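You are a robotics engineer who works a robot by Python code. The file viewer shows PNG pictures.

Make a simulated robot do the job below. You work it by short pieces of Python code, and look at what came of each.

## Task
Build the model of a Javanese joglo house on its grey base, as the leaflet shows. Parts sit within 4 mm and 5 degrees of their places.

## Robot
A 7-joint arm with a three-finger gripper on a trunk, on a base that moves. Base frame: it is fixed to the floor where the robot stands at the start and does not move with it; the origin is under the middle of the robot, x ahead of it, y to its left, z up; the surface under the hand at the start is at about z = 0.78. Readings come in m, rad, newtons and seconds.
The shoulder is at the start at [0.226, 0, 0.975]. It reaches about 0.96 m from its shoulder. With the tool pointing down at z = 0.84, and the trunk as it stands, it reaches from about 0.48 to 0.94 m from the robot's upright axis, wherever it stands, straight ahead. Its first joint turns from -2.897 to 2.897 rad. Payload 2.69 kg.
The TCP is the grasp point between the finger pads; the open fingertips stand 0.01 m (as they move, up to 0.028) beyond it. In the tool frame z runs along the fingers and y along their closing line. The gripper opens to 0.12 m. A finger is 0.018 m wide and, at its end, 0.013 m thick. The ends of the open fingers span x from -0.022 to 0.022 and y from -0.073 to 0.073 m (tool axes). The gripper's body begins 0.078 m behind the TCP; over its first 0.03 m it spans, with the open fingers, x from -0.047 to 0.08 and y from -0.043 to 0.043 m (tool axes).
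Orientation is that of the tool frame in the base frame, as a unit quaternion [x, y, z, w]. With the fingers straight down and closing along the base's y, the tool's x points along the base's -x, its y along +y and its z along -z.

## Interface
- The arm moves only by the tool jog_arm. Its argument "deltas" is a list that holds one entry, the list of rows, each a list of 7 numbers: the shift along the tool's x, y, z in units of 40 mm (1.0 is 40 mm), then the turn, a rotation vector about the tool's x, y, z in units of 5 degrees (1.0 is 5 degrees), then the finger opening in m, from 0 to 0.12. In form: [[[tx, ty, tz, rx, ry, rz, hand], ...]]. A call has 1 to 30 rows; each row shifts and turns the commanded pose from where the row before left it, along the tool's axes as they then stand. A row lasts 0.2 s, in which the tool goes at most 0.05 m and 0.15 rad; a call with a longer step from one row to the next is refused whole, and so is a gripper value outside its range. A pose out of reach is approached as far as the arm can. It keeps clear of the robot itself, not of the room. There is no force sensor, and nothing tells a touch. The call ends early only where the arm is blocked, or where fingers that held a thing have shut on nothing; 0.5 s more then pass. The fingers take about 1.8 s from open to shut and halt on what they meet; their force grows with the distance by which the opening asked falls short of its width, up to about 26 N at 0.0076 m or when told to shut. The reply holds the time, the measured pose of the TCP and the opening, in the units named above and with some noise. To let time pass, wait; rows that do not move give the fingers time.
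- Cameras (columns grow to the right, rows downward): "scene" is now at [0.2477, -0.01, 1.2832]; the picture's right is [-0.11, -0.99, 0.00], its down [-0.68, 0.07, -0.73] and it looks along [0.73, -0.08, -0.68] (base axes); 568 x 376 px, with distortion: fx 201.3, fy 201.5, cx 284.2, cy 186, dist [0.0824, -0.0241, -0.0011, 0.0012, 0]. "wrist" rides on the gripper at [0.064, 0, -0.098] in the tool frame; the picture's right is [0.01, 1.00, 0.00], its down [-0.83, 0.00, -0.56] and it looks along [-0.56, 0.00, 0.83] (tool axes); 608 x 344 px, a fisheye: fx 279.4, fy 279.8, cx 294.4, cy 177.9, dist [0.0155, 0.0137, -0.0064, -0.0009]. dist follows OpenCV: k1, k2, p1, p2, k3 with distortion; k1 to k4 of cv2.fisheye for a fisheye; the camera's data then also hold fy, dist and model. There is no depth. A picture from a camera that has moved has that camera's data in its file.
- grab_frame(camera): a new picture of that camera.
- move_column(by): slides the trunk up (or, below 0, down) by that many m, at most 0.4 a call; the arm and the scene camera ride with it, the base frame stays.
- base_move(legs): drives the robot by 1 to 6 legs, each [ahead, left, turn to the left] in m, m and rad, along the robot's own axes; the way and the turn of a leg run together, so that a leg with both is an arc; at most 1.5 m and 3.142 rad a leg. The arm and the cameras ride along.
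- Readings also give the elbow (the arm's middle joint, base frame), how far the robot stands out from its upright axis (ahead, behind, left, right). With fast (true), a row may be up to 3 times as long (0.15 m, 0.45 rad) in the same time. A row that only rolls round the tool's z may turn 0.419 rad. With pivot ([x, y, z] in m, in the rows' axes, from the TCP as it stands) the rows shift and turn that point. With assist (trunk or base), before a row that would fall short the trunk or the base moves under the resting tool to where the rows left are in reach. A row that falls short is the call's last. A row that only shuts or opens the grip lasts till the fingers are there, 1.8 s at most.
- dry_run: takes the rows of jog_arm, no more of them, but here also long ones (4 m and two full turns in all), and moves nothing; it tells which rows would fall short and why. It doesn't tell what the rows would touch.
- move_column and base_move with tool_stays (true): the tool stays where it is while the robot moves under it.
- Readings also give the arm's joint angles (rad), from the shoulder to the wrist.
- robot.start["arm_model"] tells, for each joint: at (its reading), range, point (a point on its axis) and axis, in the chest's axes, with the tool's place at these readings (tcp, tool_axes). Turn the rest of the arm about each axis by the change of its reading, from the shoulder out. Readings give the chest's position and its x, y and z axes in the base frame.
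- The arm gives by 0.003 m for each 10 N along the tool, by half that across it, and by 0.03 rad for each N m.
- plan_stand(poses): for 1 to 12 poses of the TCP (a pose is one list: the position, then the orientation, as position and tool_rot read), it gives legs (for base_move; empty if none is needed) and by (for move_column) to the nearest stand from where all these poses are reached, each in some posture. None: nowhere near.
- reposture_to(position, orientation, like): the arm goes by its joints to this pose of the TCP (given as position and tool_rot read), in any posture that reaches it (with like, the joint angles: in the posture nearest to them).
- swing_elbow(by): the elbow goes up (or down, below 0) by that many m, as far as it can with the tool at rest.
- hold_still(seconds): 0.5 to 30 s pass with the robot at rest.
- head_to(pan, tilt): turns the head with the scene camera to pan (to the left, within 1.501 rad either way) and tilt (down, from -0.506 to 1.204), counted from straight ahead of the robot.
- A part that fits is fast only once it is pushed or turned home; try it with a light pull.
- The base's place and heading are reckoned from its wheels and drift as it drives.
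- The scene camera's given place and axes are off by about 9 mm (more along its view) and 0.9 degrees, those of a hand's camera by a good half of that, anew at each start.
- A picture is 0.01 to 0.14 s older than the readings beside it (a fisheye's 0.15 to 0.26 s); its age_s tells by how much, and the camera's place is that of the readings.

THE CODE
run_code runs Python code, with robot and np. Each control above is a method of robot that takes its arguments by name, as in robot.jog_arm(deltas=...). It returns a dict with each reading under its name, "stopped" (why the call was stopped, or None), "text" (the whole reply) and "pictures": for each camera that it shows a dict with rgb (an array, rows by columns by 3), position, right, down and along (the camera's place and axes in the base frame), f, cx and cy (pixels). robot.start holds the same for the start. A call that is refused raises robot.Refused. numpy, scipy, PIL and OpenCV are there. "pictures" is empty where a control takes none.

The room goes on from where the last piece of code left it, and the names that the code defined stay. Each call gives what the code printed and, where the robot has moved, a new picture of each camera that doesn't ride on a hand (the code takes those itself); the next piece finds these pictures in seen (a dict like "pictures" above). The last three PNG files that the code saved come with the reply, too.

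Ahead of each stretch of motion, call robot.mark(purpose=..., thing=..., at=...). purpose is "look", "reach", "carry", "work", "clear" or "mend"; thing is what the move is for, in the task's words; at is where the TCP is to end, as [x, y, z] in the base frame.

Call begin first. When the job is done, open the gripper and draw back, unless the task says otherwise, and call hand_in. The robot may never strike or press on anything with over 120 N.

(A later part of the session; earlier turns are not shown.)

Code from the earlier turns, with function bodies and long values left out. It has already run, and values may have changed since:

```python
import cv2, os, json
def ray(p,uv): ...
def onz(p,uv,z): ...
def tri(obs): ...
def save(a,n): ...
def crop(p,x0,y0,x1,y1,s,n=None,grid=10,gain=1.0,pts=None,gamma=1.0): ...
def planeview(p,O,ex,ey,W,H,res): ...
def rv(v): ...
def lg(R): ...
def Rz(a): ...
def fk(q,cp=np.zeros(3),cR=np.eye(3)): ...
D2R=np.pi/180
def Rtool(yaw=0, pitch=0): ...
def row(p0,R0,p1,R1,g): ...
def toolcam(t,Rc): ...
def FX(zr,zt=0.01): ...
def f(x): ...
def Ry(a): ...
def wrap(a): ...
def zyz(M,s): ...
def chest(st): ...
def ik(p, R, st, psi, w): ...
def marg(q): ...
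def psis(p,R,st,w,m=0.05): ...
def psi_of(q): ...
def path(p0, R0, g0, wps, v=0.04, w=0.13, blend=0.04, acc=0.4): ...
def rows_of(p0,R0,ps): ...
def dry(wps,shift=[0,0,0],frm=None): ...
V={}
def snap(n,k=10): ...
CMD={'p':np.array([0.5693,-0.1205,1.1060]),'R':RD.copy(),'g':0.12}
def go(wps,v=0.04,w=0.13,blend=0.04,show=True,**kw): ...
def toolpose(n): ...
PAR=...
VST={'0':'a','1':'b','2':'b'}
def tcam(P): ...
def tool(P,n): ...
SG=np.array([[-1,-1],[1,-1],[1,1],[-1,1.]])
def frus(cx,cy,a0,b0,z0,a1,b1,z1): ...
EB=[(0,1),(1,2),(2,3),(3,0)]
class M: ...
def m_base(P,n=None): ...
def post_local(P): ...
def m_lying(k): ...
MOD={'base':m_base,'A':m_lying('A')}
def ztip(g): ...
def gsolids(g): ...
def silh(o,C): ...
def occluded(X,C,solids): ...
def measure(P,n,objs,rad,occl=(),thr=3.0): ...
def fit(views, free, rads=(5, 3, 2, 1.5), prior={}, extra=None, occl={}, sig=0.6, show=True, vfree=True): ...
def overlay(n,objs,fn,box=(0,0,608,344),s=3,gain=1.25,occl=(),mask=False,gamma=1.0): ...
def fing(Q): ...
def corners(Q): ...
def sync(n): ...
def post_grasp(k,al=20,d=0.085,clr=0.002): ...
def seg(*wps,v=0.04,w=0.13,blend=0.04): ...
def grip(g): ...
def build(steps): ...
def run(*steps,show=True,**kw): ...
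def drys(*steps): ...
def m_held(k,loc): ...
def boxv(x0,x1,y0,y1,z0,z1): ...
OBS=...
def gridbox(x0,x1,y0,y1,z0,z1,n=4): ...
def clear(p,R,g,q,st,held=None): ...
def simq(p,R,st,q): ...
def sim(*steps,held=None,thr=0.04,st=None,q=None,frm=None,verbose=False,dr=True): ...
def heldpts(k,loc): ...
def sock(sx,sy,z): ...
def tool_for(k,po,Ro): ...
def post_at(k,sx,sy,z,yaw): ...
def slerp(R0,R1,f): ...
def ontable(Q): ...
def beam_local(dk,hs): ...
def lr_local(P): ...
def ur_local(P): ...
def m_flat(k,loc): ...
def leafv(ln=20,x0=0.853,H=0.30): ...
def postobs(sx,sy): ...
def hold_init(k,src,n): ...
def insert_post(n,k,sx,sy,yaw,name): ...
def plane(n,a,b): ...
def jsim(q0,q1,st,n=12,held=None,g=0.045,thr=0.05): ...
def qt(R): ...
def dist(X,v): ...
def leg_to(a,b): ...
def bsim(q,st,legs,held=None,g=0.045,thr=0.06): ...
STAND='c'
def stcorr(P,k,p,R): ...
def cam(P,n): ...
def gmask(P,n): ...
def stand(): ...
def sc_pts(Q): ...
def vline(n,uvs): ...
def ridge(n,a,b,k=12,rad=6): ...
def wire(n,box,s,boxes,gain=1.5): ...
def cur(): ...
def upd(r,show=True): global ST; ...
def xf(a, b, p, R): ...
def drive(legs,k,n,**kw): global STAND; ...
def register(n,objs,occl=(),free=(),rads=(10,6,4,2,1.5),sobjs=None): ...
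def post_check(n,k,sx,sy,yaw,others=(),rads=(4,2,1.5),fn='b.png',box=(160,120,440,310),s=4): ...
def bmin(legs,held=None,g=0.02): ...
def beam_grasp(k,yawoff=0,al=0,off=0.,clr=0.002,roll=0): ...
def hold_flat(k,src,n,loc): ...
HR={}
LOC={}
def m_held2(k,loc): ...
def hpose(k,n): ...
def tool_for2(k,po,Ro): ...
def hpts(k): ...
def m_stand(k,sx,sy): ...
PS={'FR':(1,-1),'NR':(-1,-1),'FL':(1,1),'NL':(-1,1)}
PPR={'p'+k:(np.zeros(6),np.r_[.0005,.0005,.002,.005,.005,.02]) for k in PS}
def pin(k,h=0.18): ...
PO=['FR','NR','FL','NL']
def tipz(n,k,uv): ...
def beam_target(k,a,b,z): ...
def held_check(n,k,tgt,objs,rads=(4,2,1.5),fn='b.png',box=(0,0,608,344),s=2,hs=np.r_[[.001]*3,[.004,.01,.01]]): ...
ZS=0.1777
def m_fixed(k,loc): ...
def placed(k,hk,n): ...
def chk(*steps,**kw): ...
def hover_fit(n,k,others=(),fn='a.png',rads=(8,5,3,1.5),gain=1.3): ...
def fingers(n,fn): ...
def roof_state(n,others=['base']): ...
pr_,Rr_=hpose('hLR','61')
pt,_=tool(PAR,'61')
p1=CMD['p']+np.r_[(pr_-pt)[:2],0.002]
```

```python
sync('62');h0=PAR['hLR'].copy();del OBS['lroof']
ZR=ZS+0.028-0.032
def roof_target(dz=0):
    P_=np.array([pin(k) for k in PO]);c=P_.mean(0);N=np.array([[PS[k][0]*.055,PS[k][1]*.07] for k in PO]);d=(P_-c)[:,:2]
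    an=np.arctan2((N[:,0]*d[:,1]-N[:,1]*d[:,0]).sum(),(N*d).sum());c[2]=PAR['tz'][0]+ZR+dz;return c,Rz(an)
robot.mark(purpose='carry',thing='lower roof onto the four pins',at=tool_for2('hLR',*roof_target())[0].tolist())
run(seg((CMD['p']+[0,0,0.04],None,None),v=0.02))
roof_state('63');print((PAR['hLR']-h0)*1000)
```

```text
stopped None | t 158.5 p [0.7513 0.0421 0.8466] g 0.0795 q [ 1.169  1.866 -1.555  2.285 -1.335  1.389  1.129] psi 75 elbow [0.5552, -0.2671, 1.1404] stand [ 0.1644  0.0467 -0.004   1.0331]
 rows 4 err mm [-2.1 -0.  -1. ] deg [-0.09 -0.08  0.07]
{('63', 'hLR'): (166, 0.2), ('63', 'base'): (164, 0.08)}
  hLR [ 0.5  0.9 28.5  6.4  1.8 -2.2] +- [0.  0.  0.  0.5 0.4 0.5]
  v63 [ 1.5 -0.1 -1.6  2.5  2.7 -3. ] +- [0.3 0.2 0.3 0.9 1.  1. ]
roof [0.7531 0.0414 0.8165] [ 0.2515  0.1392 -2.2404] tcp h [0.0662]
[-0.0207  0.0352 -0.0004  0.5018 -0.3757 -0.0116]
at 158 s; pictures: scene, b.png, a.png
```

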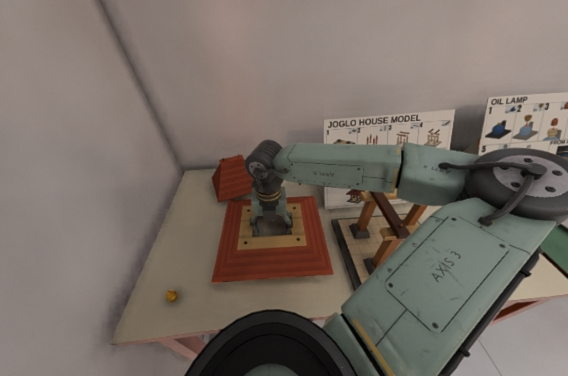

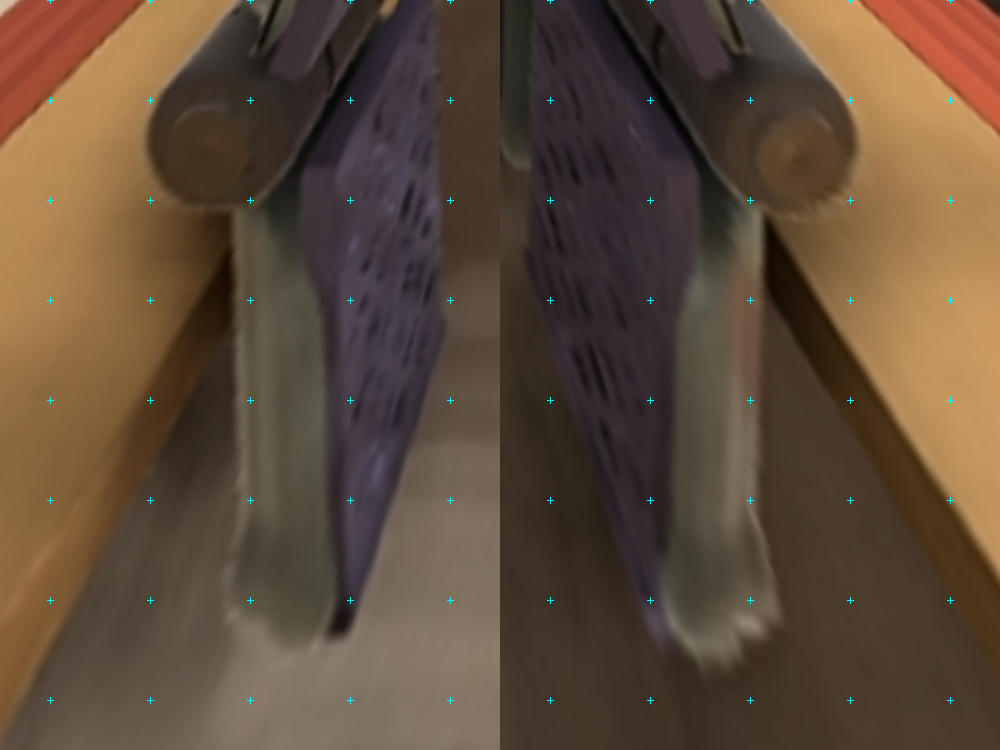

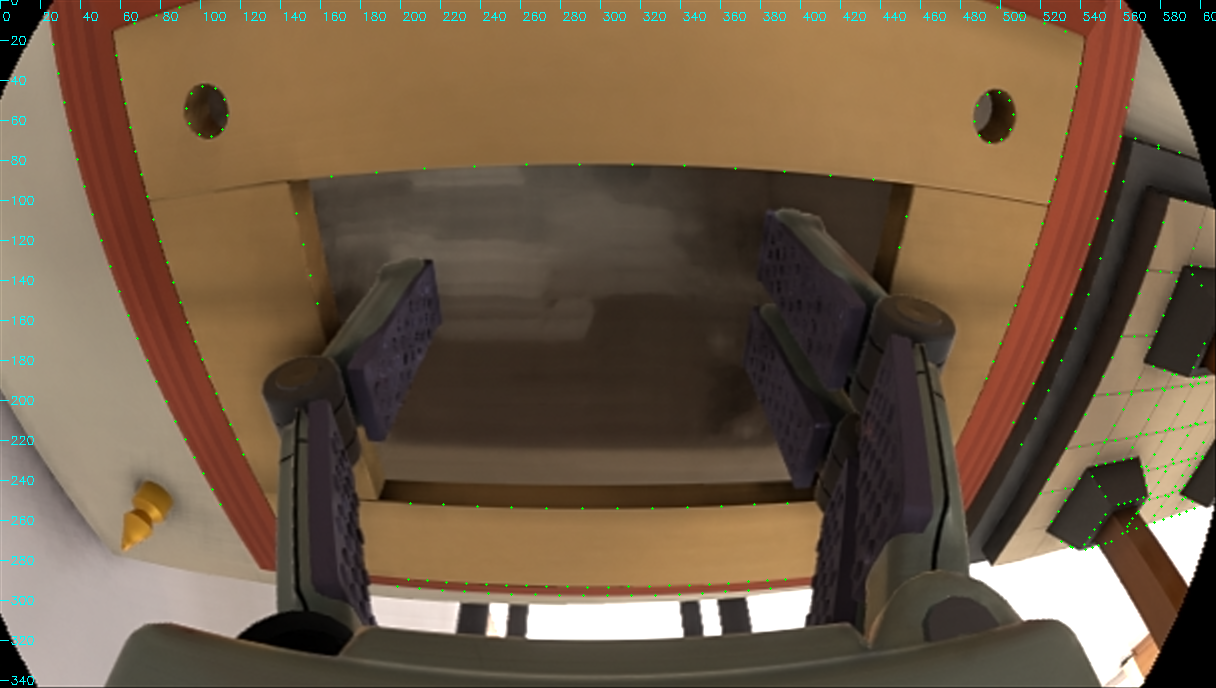

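```python
def lr_local2(P):
    m=lr_local(P);a,b,z0,c,d,z1,e,f,r=P['lrd'];o=np.c_[SG*[a,b],[z0]*4];t=np.c_[SG*[c,d],[z1]*4];i_=np.c_[SG*[e,f],[z1]*4];m.S=[]
    for i,j in EB:
        q=np.array([o[i],o[j],t[i],t[j]]);m.S.append(np.r_[q,q-[0,0,.005]]);q=np.array([i_[i],i_[j],t[i],t[j]]);m.S.append(np.r_[q,q-[0,0,.0085]])
    return m
LOC['hLR']=lr_local2;MOD['hLR']=m_held2('hLR',lr_local2);H=hpts('hLR')
FRM=['BF','BN','SR','SL']
fit({'58':['base']+FRM+PO,'52':['base','BF','BN','SR']+PO,'56':['base','BF','BN','SR']+PO,'50':['base','BF','BN']+PO},FRM+['p'+k for k in PO],rads=(5,3,1.5),sig=0.3,prior={**PPR,**{k:(PAR[k].copy(),np.r_[[.002]*3,.004,.004,.01]) for k in FRM}},occl={'56':['hS2'],'50':['hS1']})
for k in PO: print(k,(pin(k)-sock(*PS[k],0.21))*1000)
sync('63');p1,R1=tool_for2('hLR',*roof_target(0.016));pz=tool_for2('hLR',*roof_target(0.072))[0];print(p1,pz)
s1=seg(([0.745,0.04,pz[2]],None,None),(pz,R1,None),(p1,R1,None),v=0.032,blend=0.045)
chk(s1,held=H)
```

```text
{('58', 'base'): (197, 0.1), ('58', 'BF'): (40, 0.15), ('58', 'BN'): (18, 0.11), ('58', 'SR'): (87, 0.19), ('58', 'SL'): (62, 0.22), ('58', 'NR'): (23, 0.07), ('52', 'base'): (228, 0.1), ('52', 'BF'): (53, 0.15), ('52', 'BN'): (45, 0.13), ('52', 'SR'): (63, 0.21), ('52', 'FL'): (6, 0.14), ('52', 'NL'): (43, 0.07), ('56', 'base'): (186, 0.1), ('56', 'BF'): (54, 0.11), ('56', 'BN'): (17, 0.06), ('56', 'SR'): (91, 0.2), ('56', 'FR'): (29, 0.25), ('56', 'NR'): (35, 0.06), ('50', 'base'): (206, 0.11), ('50', 'BF'): (75, 0.13), ('50', 'BN'): (44, 0.11), ('50', 'FL'): (6, 0.12), ('50', 'NL'): (45, 0.08)}
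  BF [ 735.1 -289.4  956.6    1.1   -4.2    3.3] +- [0.1 0.1 0.1 1.2 2.6 0.4]
  BN [ 626.  -289.7  956.4   -1.5    2.1    2. ] +- [0.1 0.2 0.1 2.4 3.  1.7]
  SR [ 680.3 -360.   970.6    2.7   -0.6   -1.1] +- [0.1 0.1 0.1 2.6 1.2 0.8]
  SL [ 681.5 -220.2  970.2   -0.     2.3    0.3] +- [0.2 0.1 0.3 3.9 3.1 0.9]
  pFR [-0.1  0.  -0.  -0.  -0.9  0. ] +- [0.2 0.5 2.  5.  1.6 6.5]
  pNR [ 0.  -0.2 -0.   1.5 -1.7  1.2] +- [0.3 0.4 2.  3.7 3.  5.8]
  pFL [-0.1 -0.1 -0.   1.2 -2.2  0. ] +- [ 0.4  0.5  2.   4.7  2.6 19.6]
  pNL [ 0.5  0.5  0.  -0.5 -1.8  2.9] +- [0.3 0.3 2.  3.4 2.9 4.7]
  v58 [ 1.2  0.8 -2.8 -2.  -0.9  2.8] +- [0.2 0.2 0.1 0.7 0.7 0.4]
  v52 [ 1.7  1.  -3.3 -0.6  1.6 -2.1] +- [0.2 0.2 0.1 0.7 0.7 0.4]
  v56 [ 0.7 -0.  -0.5 -1.5  2.4  0.8] +- [0.2 0.2 0.1 0.7 0.7 0.4]
  v50 [ 0.9  1.3 -0.1 -1.2  1.9  1.2] +- [0.2 0.2 0.1 0.7 0.7 0.4]
FR [-0.2106  0.0016 -0.3962]
NR [-0.297  -0.4213 -0.396 ]
FL [-0.5026 -0.2768 -0.3927]
NL [ 0.1306  0.6161 -0.3827]
[ 0.6805 -0.2893  0.997 ] [ 0.6805 -0.2893  1.053 ]
rows 21 end q [ 1.82  1.78 -1.2   1.86 -1.25  1.86  0.13] psi 93 margin (np.float64(0.08), 16)
   ('held', 'leaf') [(1, 30), (2, 33)]
   ('held', 'FL') [(11, 34), (12, 38), (20, 19), (21, 9)]
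   ('held', 'NL') [(11, 34), (12, 37), (20, 18), (21, 8)]
   ('fing', 'FL') [(14, 35), (15, 36), (19, 39), (20, 36), (21, 36)]
   ('held', 'FR') [(15, 36), (16, 34), (20, 19), (21, 9)]
   ('held', 'NR') [(15, 37), (16, 34), (20, 18), (21, 8)]
   ('fing', 'FR') [(19, 29), (20, 24), (21, 24)]
   ('fing', 'NR') [(19, 28), (20, 22), (21, 22)]
   ('fing', 'NL') [(19, 39), (20, 35), (21, 35)]
   ('fing', 'SR') [(19, 26), (20, 5), (21, 5)]
   ('fing', 'SL') [(19, 26), (20, 3), (21, 2)]
   ('fing', 'BF') [(20, 26), (21, 21)]
   ('fing', 'BN') [(20, 26), (21, 21)]
   ('held', 'SR') [(20, 28), (21, 15)]
   ('held', 'SL') [(20, 27), (21, 15)]
   ('held', 'BF') [(21, 29)]
   ('held', 'BN') [(21, 29)]
(21, 'every row is in reach')
at 158 s; pictures: scene
```

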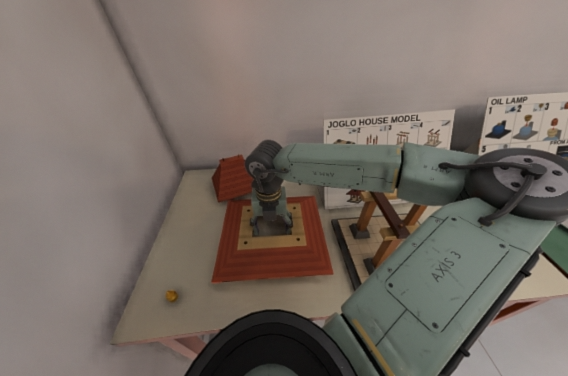

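```python
p1,R1=tool_for2('hLR',*roof_target(0.037))
s1=seg(([0.745,0.043,pz[2]],None,None),(pz,R1,None),(p1,R1,None),v=0.032,blend=0.045);assert 'every' in drys(s1)[1]
run(s1)
held_check('64','hLR',roof_target(),['base']+FRM+PO,rads=(6,4,2,1.5),s=2.5)
overlay('s64',['hLR','base']+FRM+PO,'a.png',box=(300,130,568,320),s=4,gain=1.8)
```

```text
stopped None | t 162.9 p [ 0.6795 -0.2886  1.0197] g 0.0795 q [ 1.838  1.869 -1.208  1.836 -1.178  1.82   0.094] psi 88 elbow [0.3328, -0.2923, 1.151] stand [ 0.1645  0.0466 -0.004   1.033 ]
 rows 20 err mm [-1.   0.7  1.7] deg [-0.21 -0.12  0.22]
{('64', 'base'): (177, 0.19), ('64', 'BN'): (34, 0.21), ('64', 'SR'): (6, 0.36), ('64', 'SL'): (18, 0.23), ('64', 'NR'): (26, 0.22), ('64', 'NL'): (25, 0.11), ('64', 'hLR'): (165, 0.19)}
  hLR [ 0.6  0.9 28.6  6.8  2.6 -1.6] +- [0.  0.  0.  0.5 0.4 0.5]
  v64 [ 1.6 -0.4  1.7 -0.1 -0.7  3.8] +- [0.1 0.1 0.1 0.4 0.5 0.5]
part-target mm [ 0.9 -0.1 39.8] deg [-0.14 -0.25  0.42]
at 163 s; pictures: scene, b.png, a.png
```

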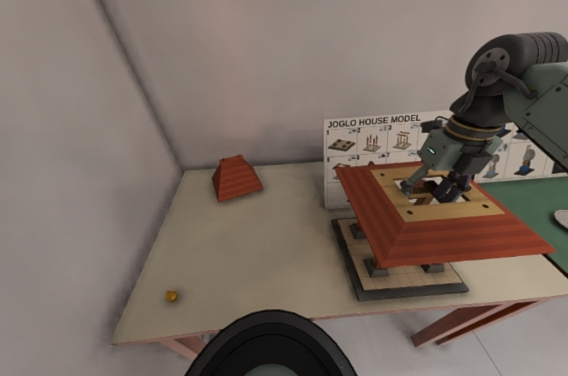

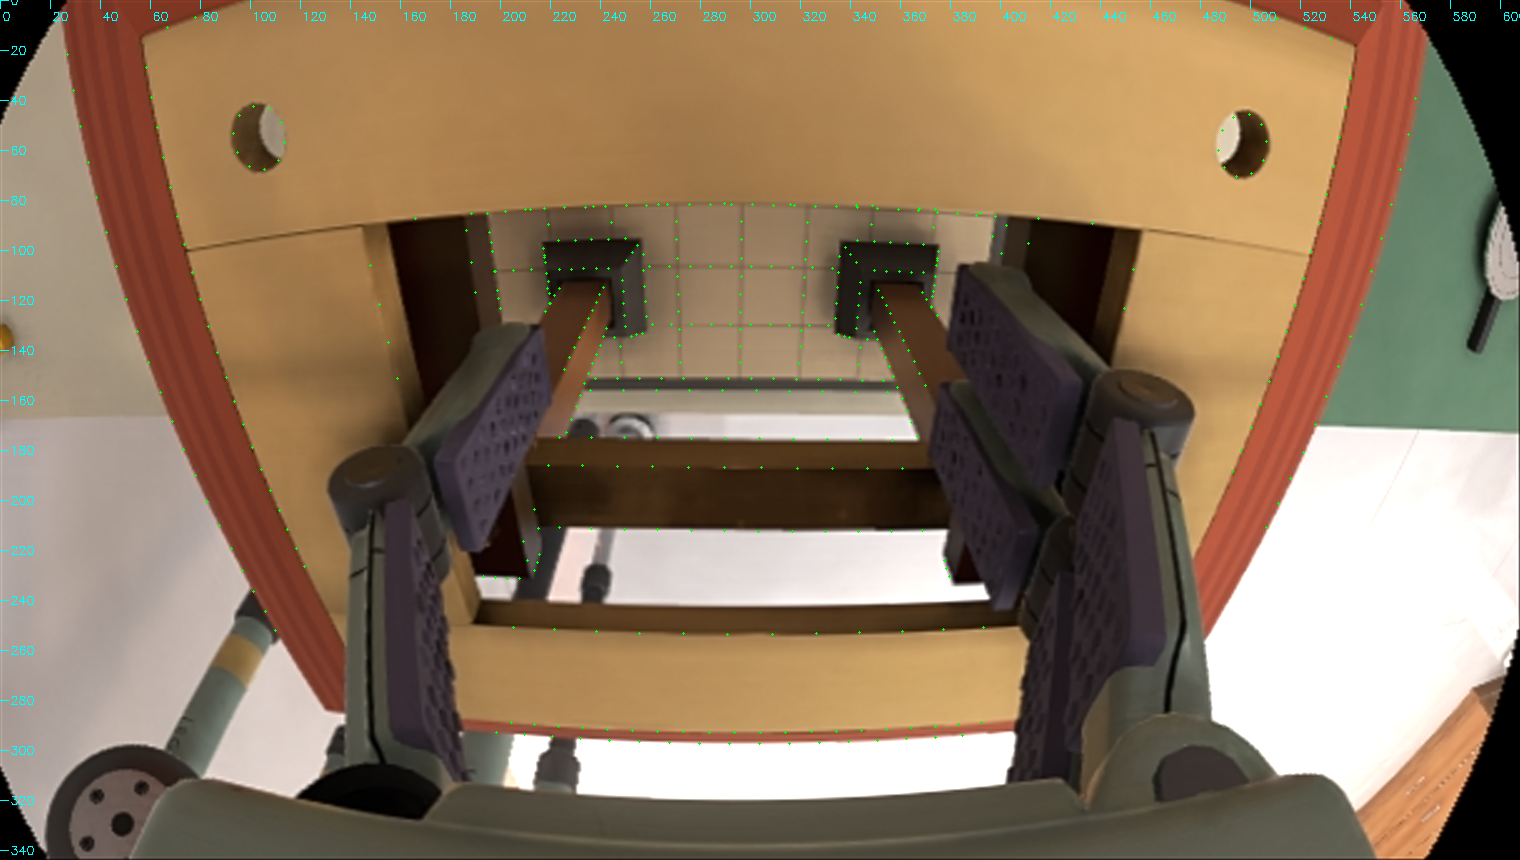

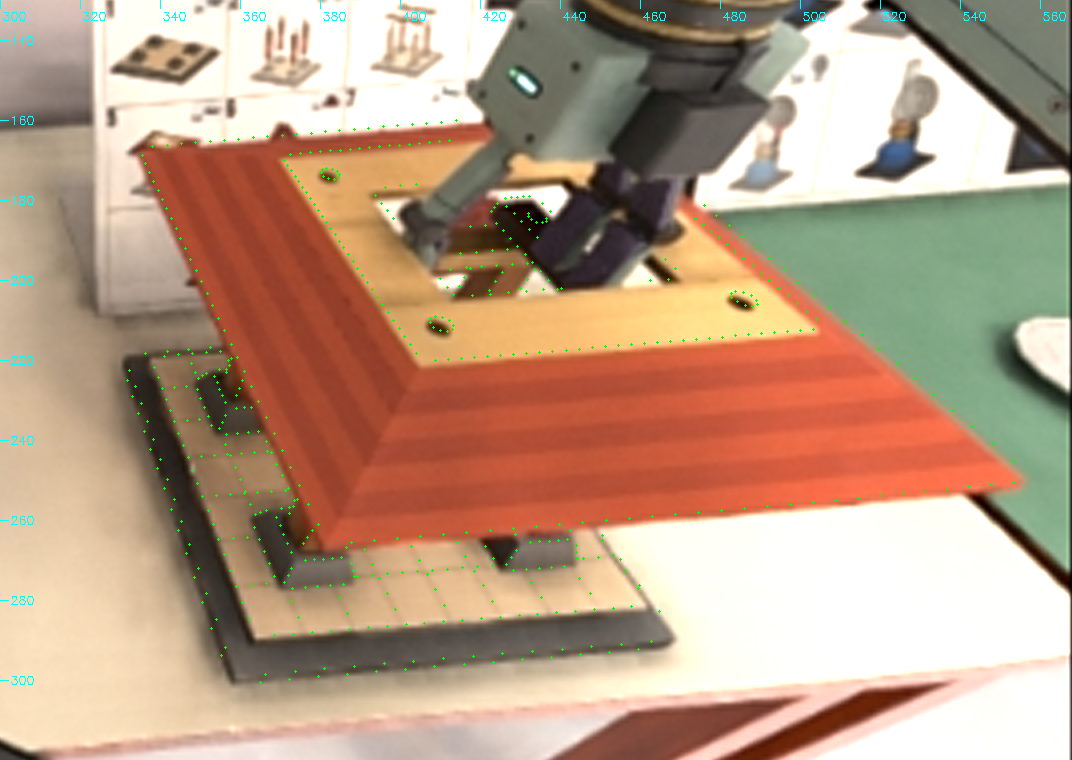

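```python
c=cam(PAR,'64');p,R=hpose('hLR','64');o=R.T@(c['position']-p)
for uv in[(300,242),(300,253.3)]:
    d=R.T@ray(c,uv)[0];print(o+d*(-0.04-o[0])/d[0])
sync('64');p1,R1=tool_for2('hLR',*roof_target(0.0125))
run(seg((p1+[0,0,0.018],R1,None),(p1,R1,None),v=0.012,blend=0.004))
held_check('65','hLR',roof_target(),['base']+FRM+PO,rads=(4,2,1.5),s=2)
```

```text
[-0.04   -0.0002  0.0323]
[-0.04   -0.0001  0.0397]
stopped None | t 164.0 p [ 0.6799 -0.2907  0.9921] g 0.0795 q [ 1.847  1.833 -1.246  1.873 -1.211  1.784  0.108] psi 88 elbow [0.3254, -0.2982, 1.1362] stand [ 0.1644  0.0466 -0.004   1.033 ]
 rows 4 err mm [-0.4 -1.4 -1.5] deg [ 0.38 -0.16 -0.16]
{('65', 'base'): (176, 0.13), ('65', 'BN'): (34, 0.24), ('65', 'SR'): (4, 0.39), ('65', 'SL'): (13, 0.24), ('65', 'NR'): (16, 0.21), ('65', 'NL'): (19, 0.12), ('65', 'hLR'): (165, 0.21)}
  hLR [ 0.7  0.9 28.6  6.2  2.1 -2.6] +- [0.  0.  0.  0.5 0.4 0.4]
  v65 [ 1.4  0.2  4.  -0.5  0.3 -0.2] +- [0.1 0.1 0.1 0.4 0.5 0.5]
part-target mm [ 1.  -0.8 14.9] deg [ 0.3  -0.19 -0.14]
at 164 s; pictures: scene, b.png
```

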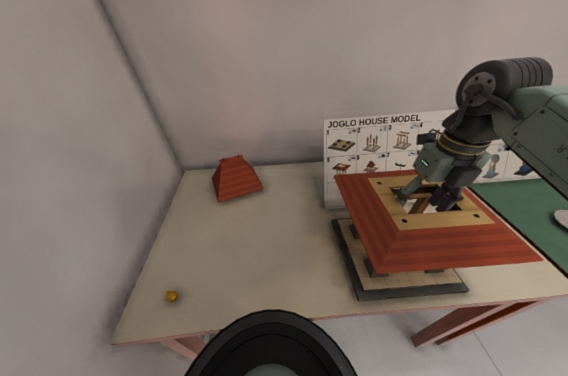

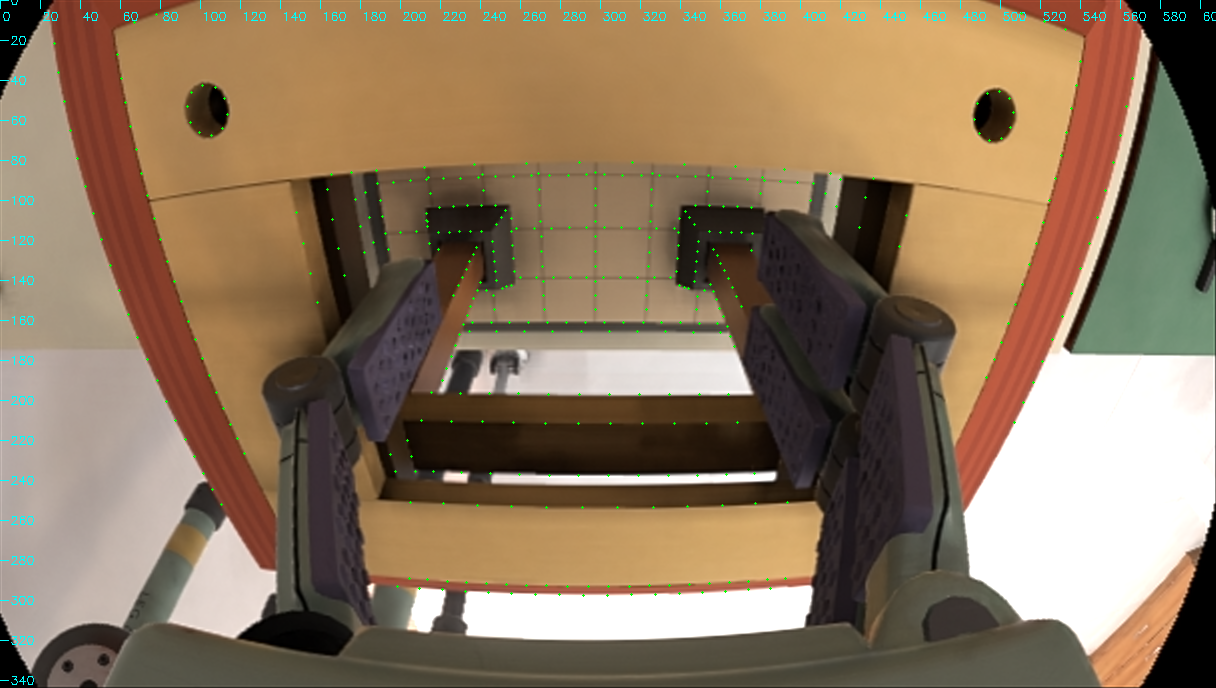

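```python
sync('65');p1,R1=tool_for2('hLR',*roof_target(-0.0005))
run(seg((p1+[0,0,0.0115],R1,None),(p1,R1,None),v=0.0045,blend=0.002))
held_check('66','hLR',roof_target(),['base']+FRM+PO,rads=(4,2,1.5),s=2)
save(np.hstack([crop(V['66'],80,30,130,80,10,grid=0,gain=1.6),crop(V['66'],470,30,520,80,10,grid=0,gain=1.6)]),'a.png')
```

```text
stopped None | t 165.4 p [ 0.6799 -0.2899  0.9809] g 0.0803 q [ 1.85   1.82  -1.265  1.894 -1.229  1.772  0.115] psi 88 elbow [0.324, -0.3028, 1.1314] stand [ 0.1642  0.0468 -0.004   1.0332]
 rows 6 err mm [-0.4 -0.6  0.3] deg [ 0.11 -0.02 -0.1 ]
{('66', 'base'): (174, 0.15), ('66', 'BN'): (22, 0.14), ('66', 'SR'): (2, 0.22), ('66', 'SL'): (5, 0.05), ('66', 'NR'): (12, 0.49), ('66', 'NL'): (17, 0.08), ('66', 'hLR'): (165, 0.16)}
  hLR [ 0.7  1.  28.6  7.3  4.5 -2.4] +- [0.  0.  0.  0.4 0.3 0.5]
  v66 [ 1.2 -0.4  1.3 -0.3  3.2 -1.1] +- [0.1 0.1 0.1 0.5 0.5 0.5]
part-target mm [ 0.1 -0.7  0.8] deg [ 0.15  0.06 -0.18]
at 165 s; pictures: scene, b.png, a.png
```

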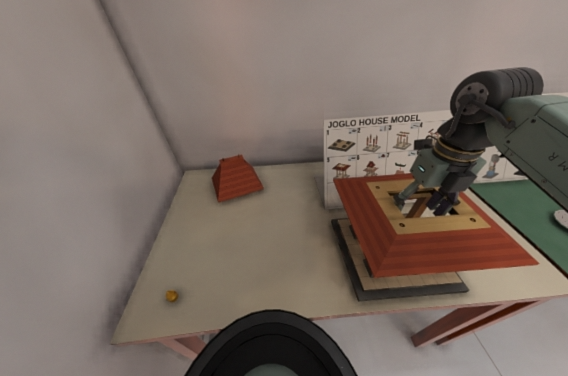

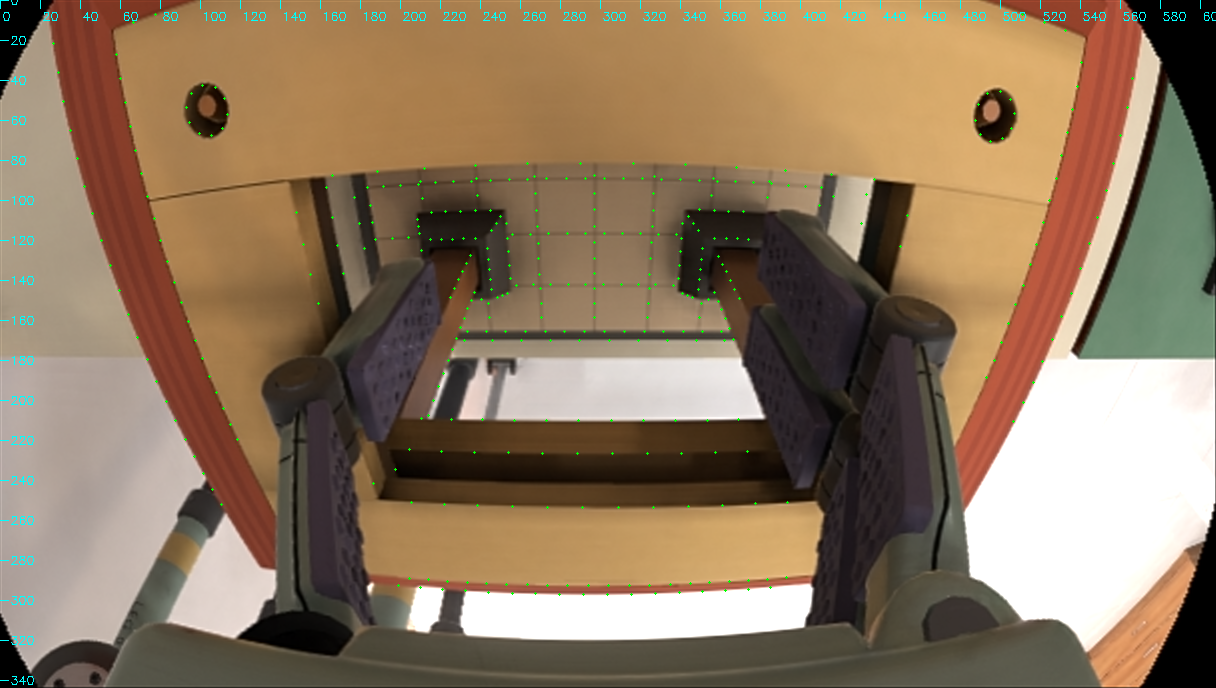

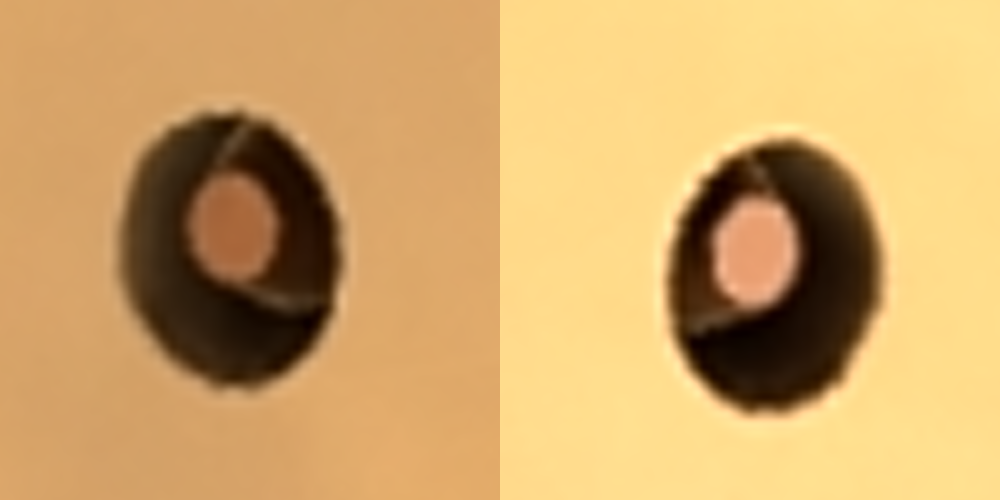

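```python
placed('RF','hLR','66');PAR['RF'][2]=PAR['tz'][0]+ZR;LOC['RF']=lr_local2
def ur_grasp(al=-17):
    R=Rtool(180+PAR['UR'][2]/D2R,al);tip=np.r_[PAR['UR'][:2],PAR['tz'][0]+0.1131+0.013*abs(np.sin(al*D2R))+0.0015]+R[:,0]*[1,1,0]*0.0015
    return tip-R[:,2]*0.0228,R
pg,Rg=ur_grasp();ph=pg+[0,0,0.028];p0=CMD['p']+[0,0,0.001];R0=CMD['R'];pr=p0+[0,0,0.055];print(pg)
s2=grip(0.062);s3=seg((pr,None,None),v=0.03)
s4=seg((pr+[0.01,0.03,0.02],None,None),([0.78,-0.08,1.05],slerp(R0,Rg,0.3),0.075),(ph+[-0.02,-0.015,0.04],Rg,0.104),(ph+[0,0,0.012],Rg,None),(ph,Rg,None),v=0.045,blend=0.07)
chk(s2,s3,s4,seg((pg,Rg,None)),thr=0.05,verbose=True)
```

```text
[1.016  0.1702 0.919 ]
1 [ 0.6803 -0.2893  0.9899] [ 1.84  1.83 -1.25  1.88 -1.22  1.78  0.11] 88
2 [ 0.6803 -0.2893  1.0086] [ 1.84  1.86 -1.22  1.85 -1.19  1.81  0.1 ] 88
3 [ 0.6803 -0.2893  1.0273] [ 1.83  1.88 -1.2   1.81 -1.17  1.83  0.1 ] 88
4 [ 0.6803 -0.2893  1.0366] [ 1.82  1.89 -1.19  1.8  -1.15  1.85  0.09] 88
5 [ 0.6848 -0.2757  1.0457] [ 1.81  1.91 -1.17  1.81 -1.13  1.86  0.13] 88
6 [ 0.6965 -0.2471  1.056 ] [ 1.78  1.94 -1.15  1.83 -1.09  1.84  0.19] 86
7 [ 0.7154 -0.209   1.0548] [ 1.73  1.97 -1.15  1.87 -1.06  1.79  0.27] 84
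8 [ 0.7345 -0.171   1.0534] [ 1.66  1.99 -1.15  1.91 -1.03  1.75  0.35] 82
9 [ 0.7536 -0.133   1.0519] [ 1.59  2.01 -1.16  1.93 -1.02  1.7   0.42] 80
10 [ 0.7748 -0.0966  1.0489] [ 1.5   2.03 -1.18  1.94 -1.02  1.65  0.48] 78
11 [ 0.7987 -0.0625  1.0439] [ 1.41  2.06 -1.21  1.93 -1.03  1.6   0.53] 76
12 [ 0.8255 -0.0305  1.0367] [ 1.3   2.07 -1.26  1.9  -1.05  1.55  0.56] 74
13 [0.8537 0.0003 1.0285] [ 1.19  2.06 -1.31  1.86 -1.1   1.52  0.59] 74
14 [0.882  0.031  1.0203] [ 1.08  2.05 -1.35  1.81 -1.15  1.49  0.6 ] 74
15 [0.9102 0.0618 1.012 ] [ 0.97  2.04 -1.4   1.75 -1.19  1.46  0.61] 74
16 [0.9385 0.0925 1.0038] [ 0.86  2.02 -1.45  1.68 -1.24  1.43  0.61] 74
17 [0.9667 0.1233 0.9955] [ 0.75  2.01 -1.5   1.6  -1.28  1.4   0.6 ] 74
18 [0.9945 0.1528 0.9851] [ 0.64  1.99 -1.55  1.5  -1.32  1.37  0.57] 74
19 [1.0133 0.1682 0.9627] [ 0.57  1.95 -1.6   1.44 -1.35  1.34  0.57] 74
20 [1.016  0.1702 0.947 ] [ 0.56  1.93 -1.62  1.45 -1.37  1.32  0.58] 74
21 [1.016  0.1702 0.933 ] [ 0.57  1.92 -1.63  1.46 -1.38  1.3   0.59] 74
22 [1.016  0.1702 0.919 ] [ 0.57  1.9  -1.64  1.48 -1.4   1.28  0.6 ] 74
rows 22 end q [ 0.57  1.9  -1.64  1.48 -1.4   1.28  0.6 ] psi 74 margin (np.float64(0.09), 12)
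   ('fing', 'FR') [(1, 26), (2, 29), (3, 29), (4, 33), (5, 43)]
   ('fing', 'NR') [(1, 25), (2, 27), (3, 28), (4, 31), (5, 47)]
   ('fing', 'FL') [(1, 37), (2, 39), (3, 40), (4, 42), (5, 40), (6, 40), (7, 36), (8, 32), (9, 41)]
   ('fing', 'NL') [(1, 35), (2, 38), (3, 38), (4, 41), (5, 46)]
   ('fing', 'BF') [(1, 21), (2, 24), (3, 37), (4, 45)]
   ('fing', 'BN') [(1, 20), (2, 23), (3, 36), (4, 44)]
   ('fing', 'SR') [(1, 18), (2, 16), (3, 23), (4, 30), (5, 45)]
   ('fing', 'SL') [(1, 16), (2, 14), (3, 21), (4, 28), (5, 34), (6, 44), (7, 44), (8, 41), (9, 48)]
   ('fing', 'RF') [(1, -10), (2, -11), (3, 8), (4, 17), (5, 26), (6, 36), (7, 35), (8, 33), (9, 37)]
   ('fing', 'uroof') [(19, 36), (20, 21), (21, 12), (22, 5)]
(23, 'every row is in reach')
at 165 s; pictures: scene
```

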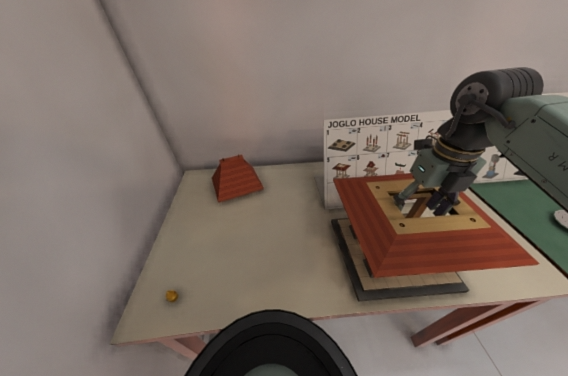

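```python
robot.mark(purpose='clear',thing='lower roof',at=pr.tolist())
run(s2,s3);snap('67');VST['67']=STAND
fit({'67':['base','RF']+FRM+PO},['RF'],rads=(6,4,2,1.5),sig=0.3,prior={'RF':(PAR['RF'].copy(),np.r_[[.002]*3,.01,.01,.01])});print(roof_target()[0])
robot.mark(purpose='reach',thing='upper roof',at=pg.tolist())
run(s4,grip(0.104));hover_fit('68','UR',[],gain=1.4)
```

```text
stopped None | t 167.3 p [ 0.6782 -0.2891  1.0343] g 0.062 q [ 1.833  1.894 -1.19   1.812 -1.157  1.843  0.096] psi 88 elbow [0.3337, -0.2941, 1.1627] stand [ 0.1644  0.0467 -0.004   1.033 ]
 rows 5 err mm [-2.1  0.2 -2.3] deg [-0.34 -0.03 -0.1 ]
{('67', 'base'): (181, 0.11), ('67', 'RF'): (163, 0.21), ('67', 'BN'): (16, 0.05), ('67', 'SR'): (3, 0.72), ('67', 'SL'): (6, 0.1), ('67', 'NR'): (8, 0.19), ('67', 'NL'): (14, 0.19)}
  RF [ 680.6 -290.3  952.5    0.7   -1.9    3.7] +- [0.1 0.1 0.2 0.8 0.7 0.8]
  v67 [ 1.7  0.   0.1 -0.5  1.9  1.5] +- [0.1 0.1 0.1 0.6 0.5 0.6]
[ 0.681  -0.2902  0.9525]
stopped None | t 171.1 p [1.0125 0.1705 0.9423] g 0.1035 q [ 0.565  1.805 -1.482  1.468 -1.517  1.438  0.607] psi 85 elbow [0.7056, -0.1243, 1.1193] stand [ 0.1642  0.0456 -0.004   1.0335]
 rows 17 err mm [-3.5  0.3 -4.7] deg [-0.22 -0.02 -0.08]
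{('68', 'UR'): (205, 0.33)}
  UR [1019.8  171.8  315.4] +- [1.  1.  2.8]
  v68 [0.4 0.  0.  1.2 0.7 0.3] +- [1.  1.  0.1 0.6 0.5 2.8]
tool-cmd [-2.8  0.3 -4.7] part moved [-1.2 -0.  -2.3]
at 171 s; pictures: scene, a.png
```

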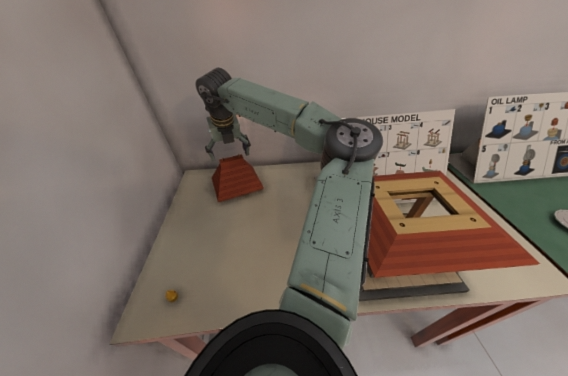

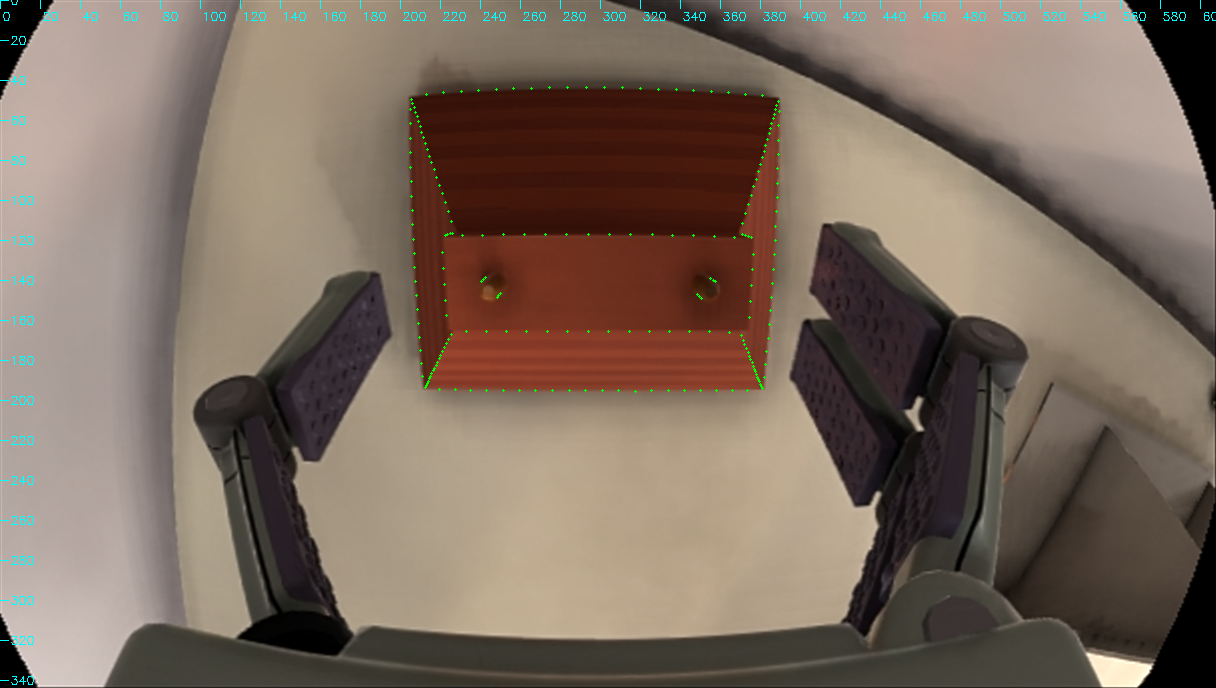

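```python
fit({'68':['UR'],'53':['UR'],'28':['UR'],'17':['UR'],'32':['UR'],'27':['UR'],'12':['UR']},['urd'],rads=(2,1.5),sig=0.3,prior={'urd':(PAR['urd'].copy(),.001)},show=False);print(PAR['urd'],PAR['v68'])
sync('68');pg,Rg=ur_grasp()
run(seg((pg,Rg,None),v=0.016),grip(0.0))
snap('69');VST['69']=STAND
fit({'69':['UR']},['UR'],rads=(5,3,1.5),prior={'UR':(PAR['UR'].copy(),np.array([.001,.001,.008]))},sig=0.3)
hold_flat('hUR','UR','69',ur_local);sync('69');H=hpts('hUR');del OBS['uroof'];R0=CMD['R'];print(PAR['hUR'],CMD['p']-pg)
overlay('69',['hUR'],'a.png',box=(150,20,460,270),s=4,gain=1.5)
def ur_target(dz=0): return PAR['RF'][:3]+[0,0,0.04-PAR['urd'][2]+dz],Rz(lg(rv(PAR['RF'][3:])@HR['RF'])[2])
p1,R1=tool_for2('hUR',*ur_target(0.016));pz=tool_for2('hUR',*ur_target(0.032))[0];print(p1,pz)
s1=seg((CMD['p']+[0,0,0.04],None,None),([0.86,0.04,1.12],slerp(R0,R1,0.7),None),(pz+[0.06,0.13,0],R1,None),(pz,R1,None),(p1,R1,None),v=0.035,blend=0.06)
sim(s1,held=H,verbose=True)
```

```text
[0.0742 0.0892 0.0088 0.013  0.0419 0.113  0.1276 0.0279 0.012  0.003 ] [ 0.0002  0.0001 -0.0011 -0.     -0.0006 -0.0003]
stopped None | t 173.5 p [1.0159 0.1699 0.921 ] g 0.0841 q [ 0.569  1.78  -1.508  1.48  -1.541  1.41   0.613] psi 84 elbow [0.7074, -0.1295, 1.1076] stand [ 0.1642  0.0456 -0.004   1.0335]
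 rows 4 err mm [ 1.  -0.3  2. ] deg [-0.22 -0.02  0.05]
{('69', 'UR'): (153, 0.15)}
  UR [1020.1  171.4  314.2] +- [0.8 0.8 2.8]
  v69 [-0.4  0.5 -0.8  0.6 -2.9  0.2] +- [0.8 0.8 0.1 0.6 0.4 2.8]
[-0.0368 -0.0007  0.1367  0.      0.      0.    ] [ 0.0004 -0.0003  0.0013]
[ 0.6755 -0.2903  1.1412] [ 0.6755 -0.2903  1.1572]
1 [1.0153 0.1698 0.9339] [ 0.56  1.8  -1.49  1.47 -1.53  1.42  0.61] 84
2 [1.012  0.1671 0.9591] [ 0.57  1.83 -1.46  1.46 -1.5   1.46  0.6 ] 84
3 [0.9942 0.1522 0.982 ] [ 0.63  1.86 -1.42  1.52 -1.47  1.49  0.64] 84
4 [0.9736 0.135  1.0031] [ 0.7   1.89 -1.37  1.58 -1.44  1.52  0.68] 84
5 [0.9531 0.1178 1.0242] [ 0.76  1.91 -1.32  1.64 -1.4   1.56  0.71] 84
6 [0.9325 0.1007 1.0454] [ 0.83  1.94 -1.27  1.69 -1.37  1.59  0.74] 84
7 [0.912  0.0835 1.0665] [ 0.89  1.97 -1.22  1.73 -1.32  1.62  0.76] 84
8 [0.8915 0.0662 1.0875] [ 0.96  1.99 -1.16  1.76 -1.28  1.65  0.77] 84
9 [0.8715 0.0467 1.1054] [ 1.04  2.01 -1.11  1.78 -1.23  1.68  0.77] 84
10 [0.8523 0.0239 1.1187] [ 1.11  2.01 -1.04  1.81 -1.21  1.72  0.77] 86
11 [ 0.8339 -0.0021  1.1276] [ 1.19  1.99 -0.99  1.83 -1.19  1.75  0.75] 88
12 [ 0.8161 -0.0306  1.1331] [ 1.27  1.98 -0.95  1.86 -1.17  1.77  0.72] 90
13 [ 0.7984 -0.0592  1.1384] [ 1.35  1.96 -0.91  1.87 -1.15  1.79  0.67] 92
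14 [ 0.7806 -0.0878  1.1437] [ 1.42  1.92 -0.87  1.88 -1.15  1.84  0.64] 96
15 [ 0.7628 -0.1165  1.149 ] [ 1.47  1.89 -0.83  1.87 -1.16  1.88  0.59] 100
16 [ 0.7458 -0.1456  1.1532] [ 1.53  1.86 -0.79  1.86 -1.16  1.92  0.54] 104
17 [ 0.7297 -0.1753  1.1559] [ 1.6   1.84 -0.78  1.84 -1.16  1.94  0.46] 106
18 [ 0.7146 -0.2058  1.1571] [ 1.68  1.85 -0.79  1.82 -1.15  1.93  0.37] 106
19 [ 0.7003 -0.2367  1.1572] [ 1.73  1.83 -0.79  1.78 -1.17  1.94  0.28] 108
20 [ 0.686  -0.2677  1.1572] [ 1.79  1.83 -0.81  1.74 -1.17  1.94  0.18] 108
21 [ 0.676  -0.2894  1.1538] [ 1.82  1.82 -0.83  1.71 -1.17  1.93  0.11] 108
22 [ 0.6755 -0.2903  1.1412] [ 1.83  1.8  -0.84  1.74 -1.19  1.92  0.11] 108
rows 22 end q [ 1.83  1.8  -0.84  1.74 -1.19  1.92  0.11] psi 108 margin (np.float64(0.06), 19)
   ('held', 'table') [(1, 23)]
   ('held', 'bwall') [(1, 37)]
   ('held', 'RF') [(13, 36), (14, 26), (15, 23), (16, 27), (17, 30), (18, 31), (19, 31), (20, 31), (21, 28), (22, 15)]
   ('held', 'FL') [(14, 35), (15, 22), (16, 26), (20, 35), (21, 28), (22, 16)]
   ('held', 'SL') [(14, 40), (15, 31), (16, 35), (17, 38), (18, 39), (19, 39), (20, 39), (21, 36), (22, 23)]
   ('held', 'NL') [(17, 37), (18, 31), (19, 29), (20, 29), (21, 28), (22, 16)]
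   ('held', 'FR') [(19, 38), (20, 29), (21, 27), (22, 16)]
   ('held', 'NR') [(19, 38), (20, 29), (21, 27), (22, 16)]
   ('held', 'SR') [(20, 40), (21, 36), (22, 24)]
   ('held', 'BF') [(22, 38)]
   ('held', 'BN') [(22, 38)]
(22, 'every row is in reach')
at 174 s; pictures: scene, a.png
```

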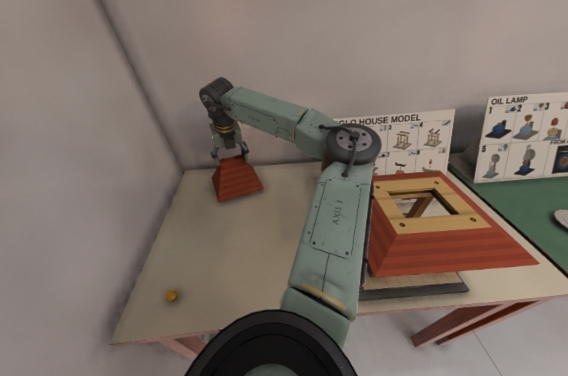

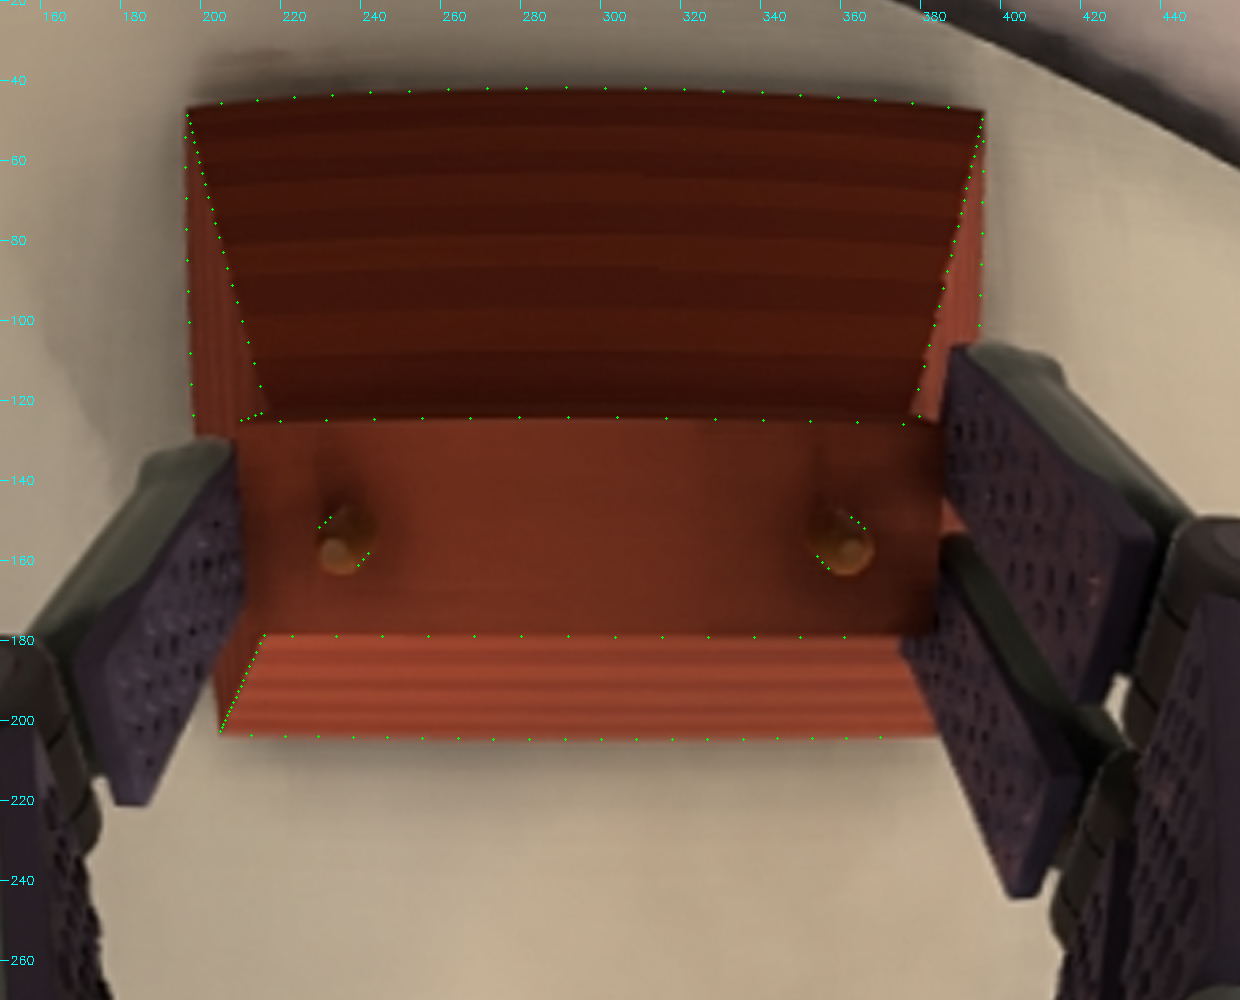

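```python
robot.mark(purpose='carry',thing='upper roof onto the lower roof',at=tool_for2('hUR',*ur_target())[0].tolist())
h0=PAR['hUR'].copy()
run(seg((CMD['p']+[-0.004,-0.002,0.04],None,None),v=0.025));snap('70');VST['70']=STAND
fit({'70':['hUR']},['hUR'],rads=(5,3,1.5),prior={'hUR':(h0,np.r_[[.002]*3,[.02]*3])},sig=0.3,vfree=False);d=PAR['hUR']-h0;print(d*1000);assert np.abs(d[:3]).max()<.002
p1,R1=tool_for2('hUR',*ur_target(0.017));pz=tool_for2('hUR',*ur_target(0.033))[0]
s1=seg(([0.86,0.04,1.128],slerp(R0,R1,0.7),None),(pz+[0.07,0.15,0],R1,None),(pz,R1,None),(p1,R1,None),v=0.035,blend=0.06);assert 'every' in drys(s1)[1]
run(s1,grip(0.0))
held_check('71','hUR',ur_target(),['RF'],rads=(8,5,3,1.5),s=2.5,hs=np.r_[[.001]*3,[.006]*3])
overlay('s71',['hUR','RF'],'a.png',box=(300,80,568,300),s=4,gain=1.8)
```

```text
stopped None | t 174.8 p [1.0119 0.1687 0.9607] g 0.0841 q [ 0.571  1.831 -1.461  1.459 -1.491  1.461  0.595] psi 84 elbow [0.7012, -0.1233, 1.1294] stand [ 0.1644  0.0456 -0.004   1.0335]
 rows 4 err mm [0.6 0.9 0.4] deg [0.09 0.21 0.04]
{('70', 'hUR'): (153, 0.14)}
  hUR [-36.9  -0.7 136.7   0.3  -0.1  -0.1] +- [0.1 0.1 0.1 0.6 0.4 0.6]
[-0.0317 -0.0015  0.0355  0.2608 -0.0599 -0.1495]
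stopped None | t 179.5 p [ 0.6783 -0.2924  1.1421] g 0.0841 q [ 1.892  1.881 -0.918  1.721 -1.112  1.834  0.054] psi 101 elbow [0.3102, -0.2837, 1.1641] stand [ 0.164   0.0471 -0.004   1.0339]
 rows 22 err mm [ 2.7 -2.2 -0.1] deg [0.35 0.46 0.36]
{('71', 'RF'): (67, 0.08), ('71', 'hUR'): (143, 0.14)}
  hUR [-36.9  -0.8 136.5   1.6  -1.4  -0.9] +- [0.1 0.1 0.1 0.6 0.4 0.6]
  v71 [ 0.9  0.2  1.4 -0.1 -1.1  1.6] +- [0.4 0.4 0.1 1.5 1.6 0.7]
part-target mm [ 1.7 -0.5 18.4] deg [0.43 0.47 0.5 ]
at 179 s; pictures: scene, b.png, a.png
```

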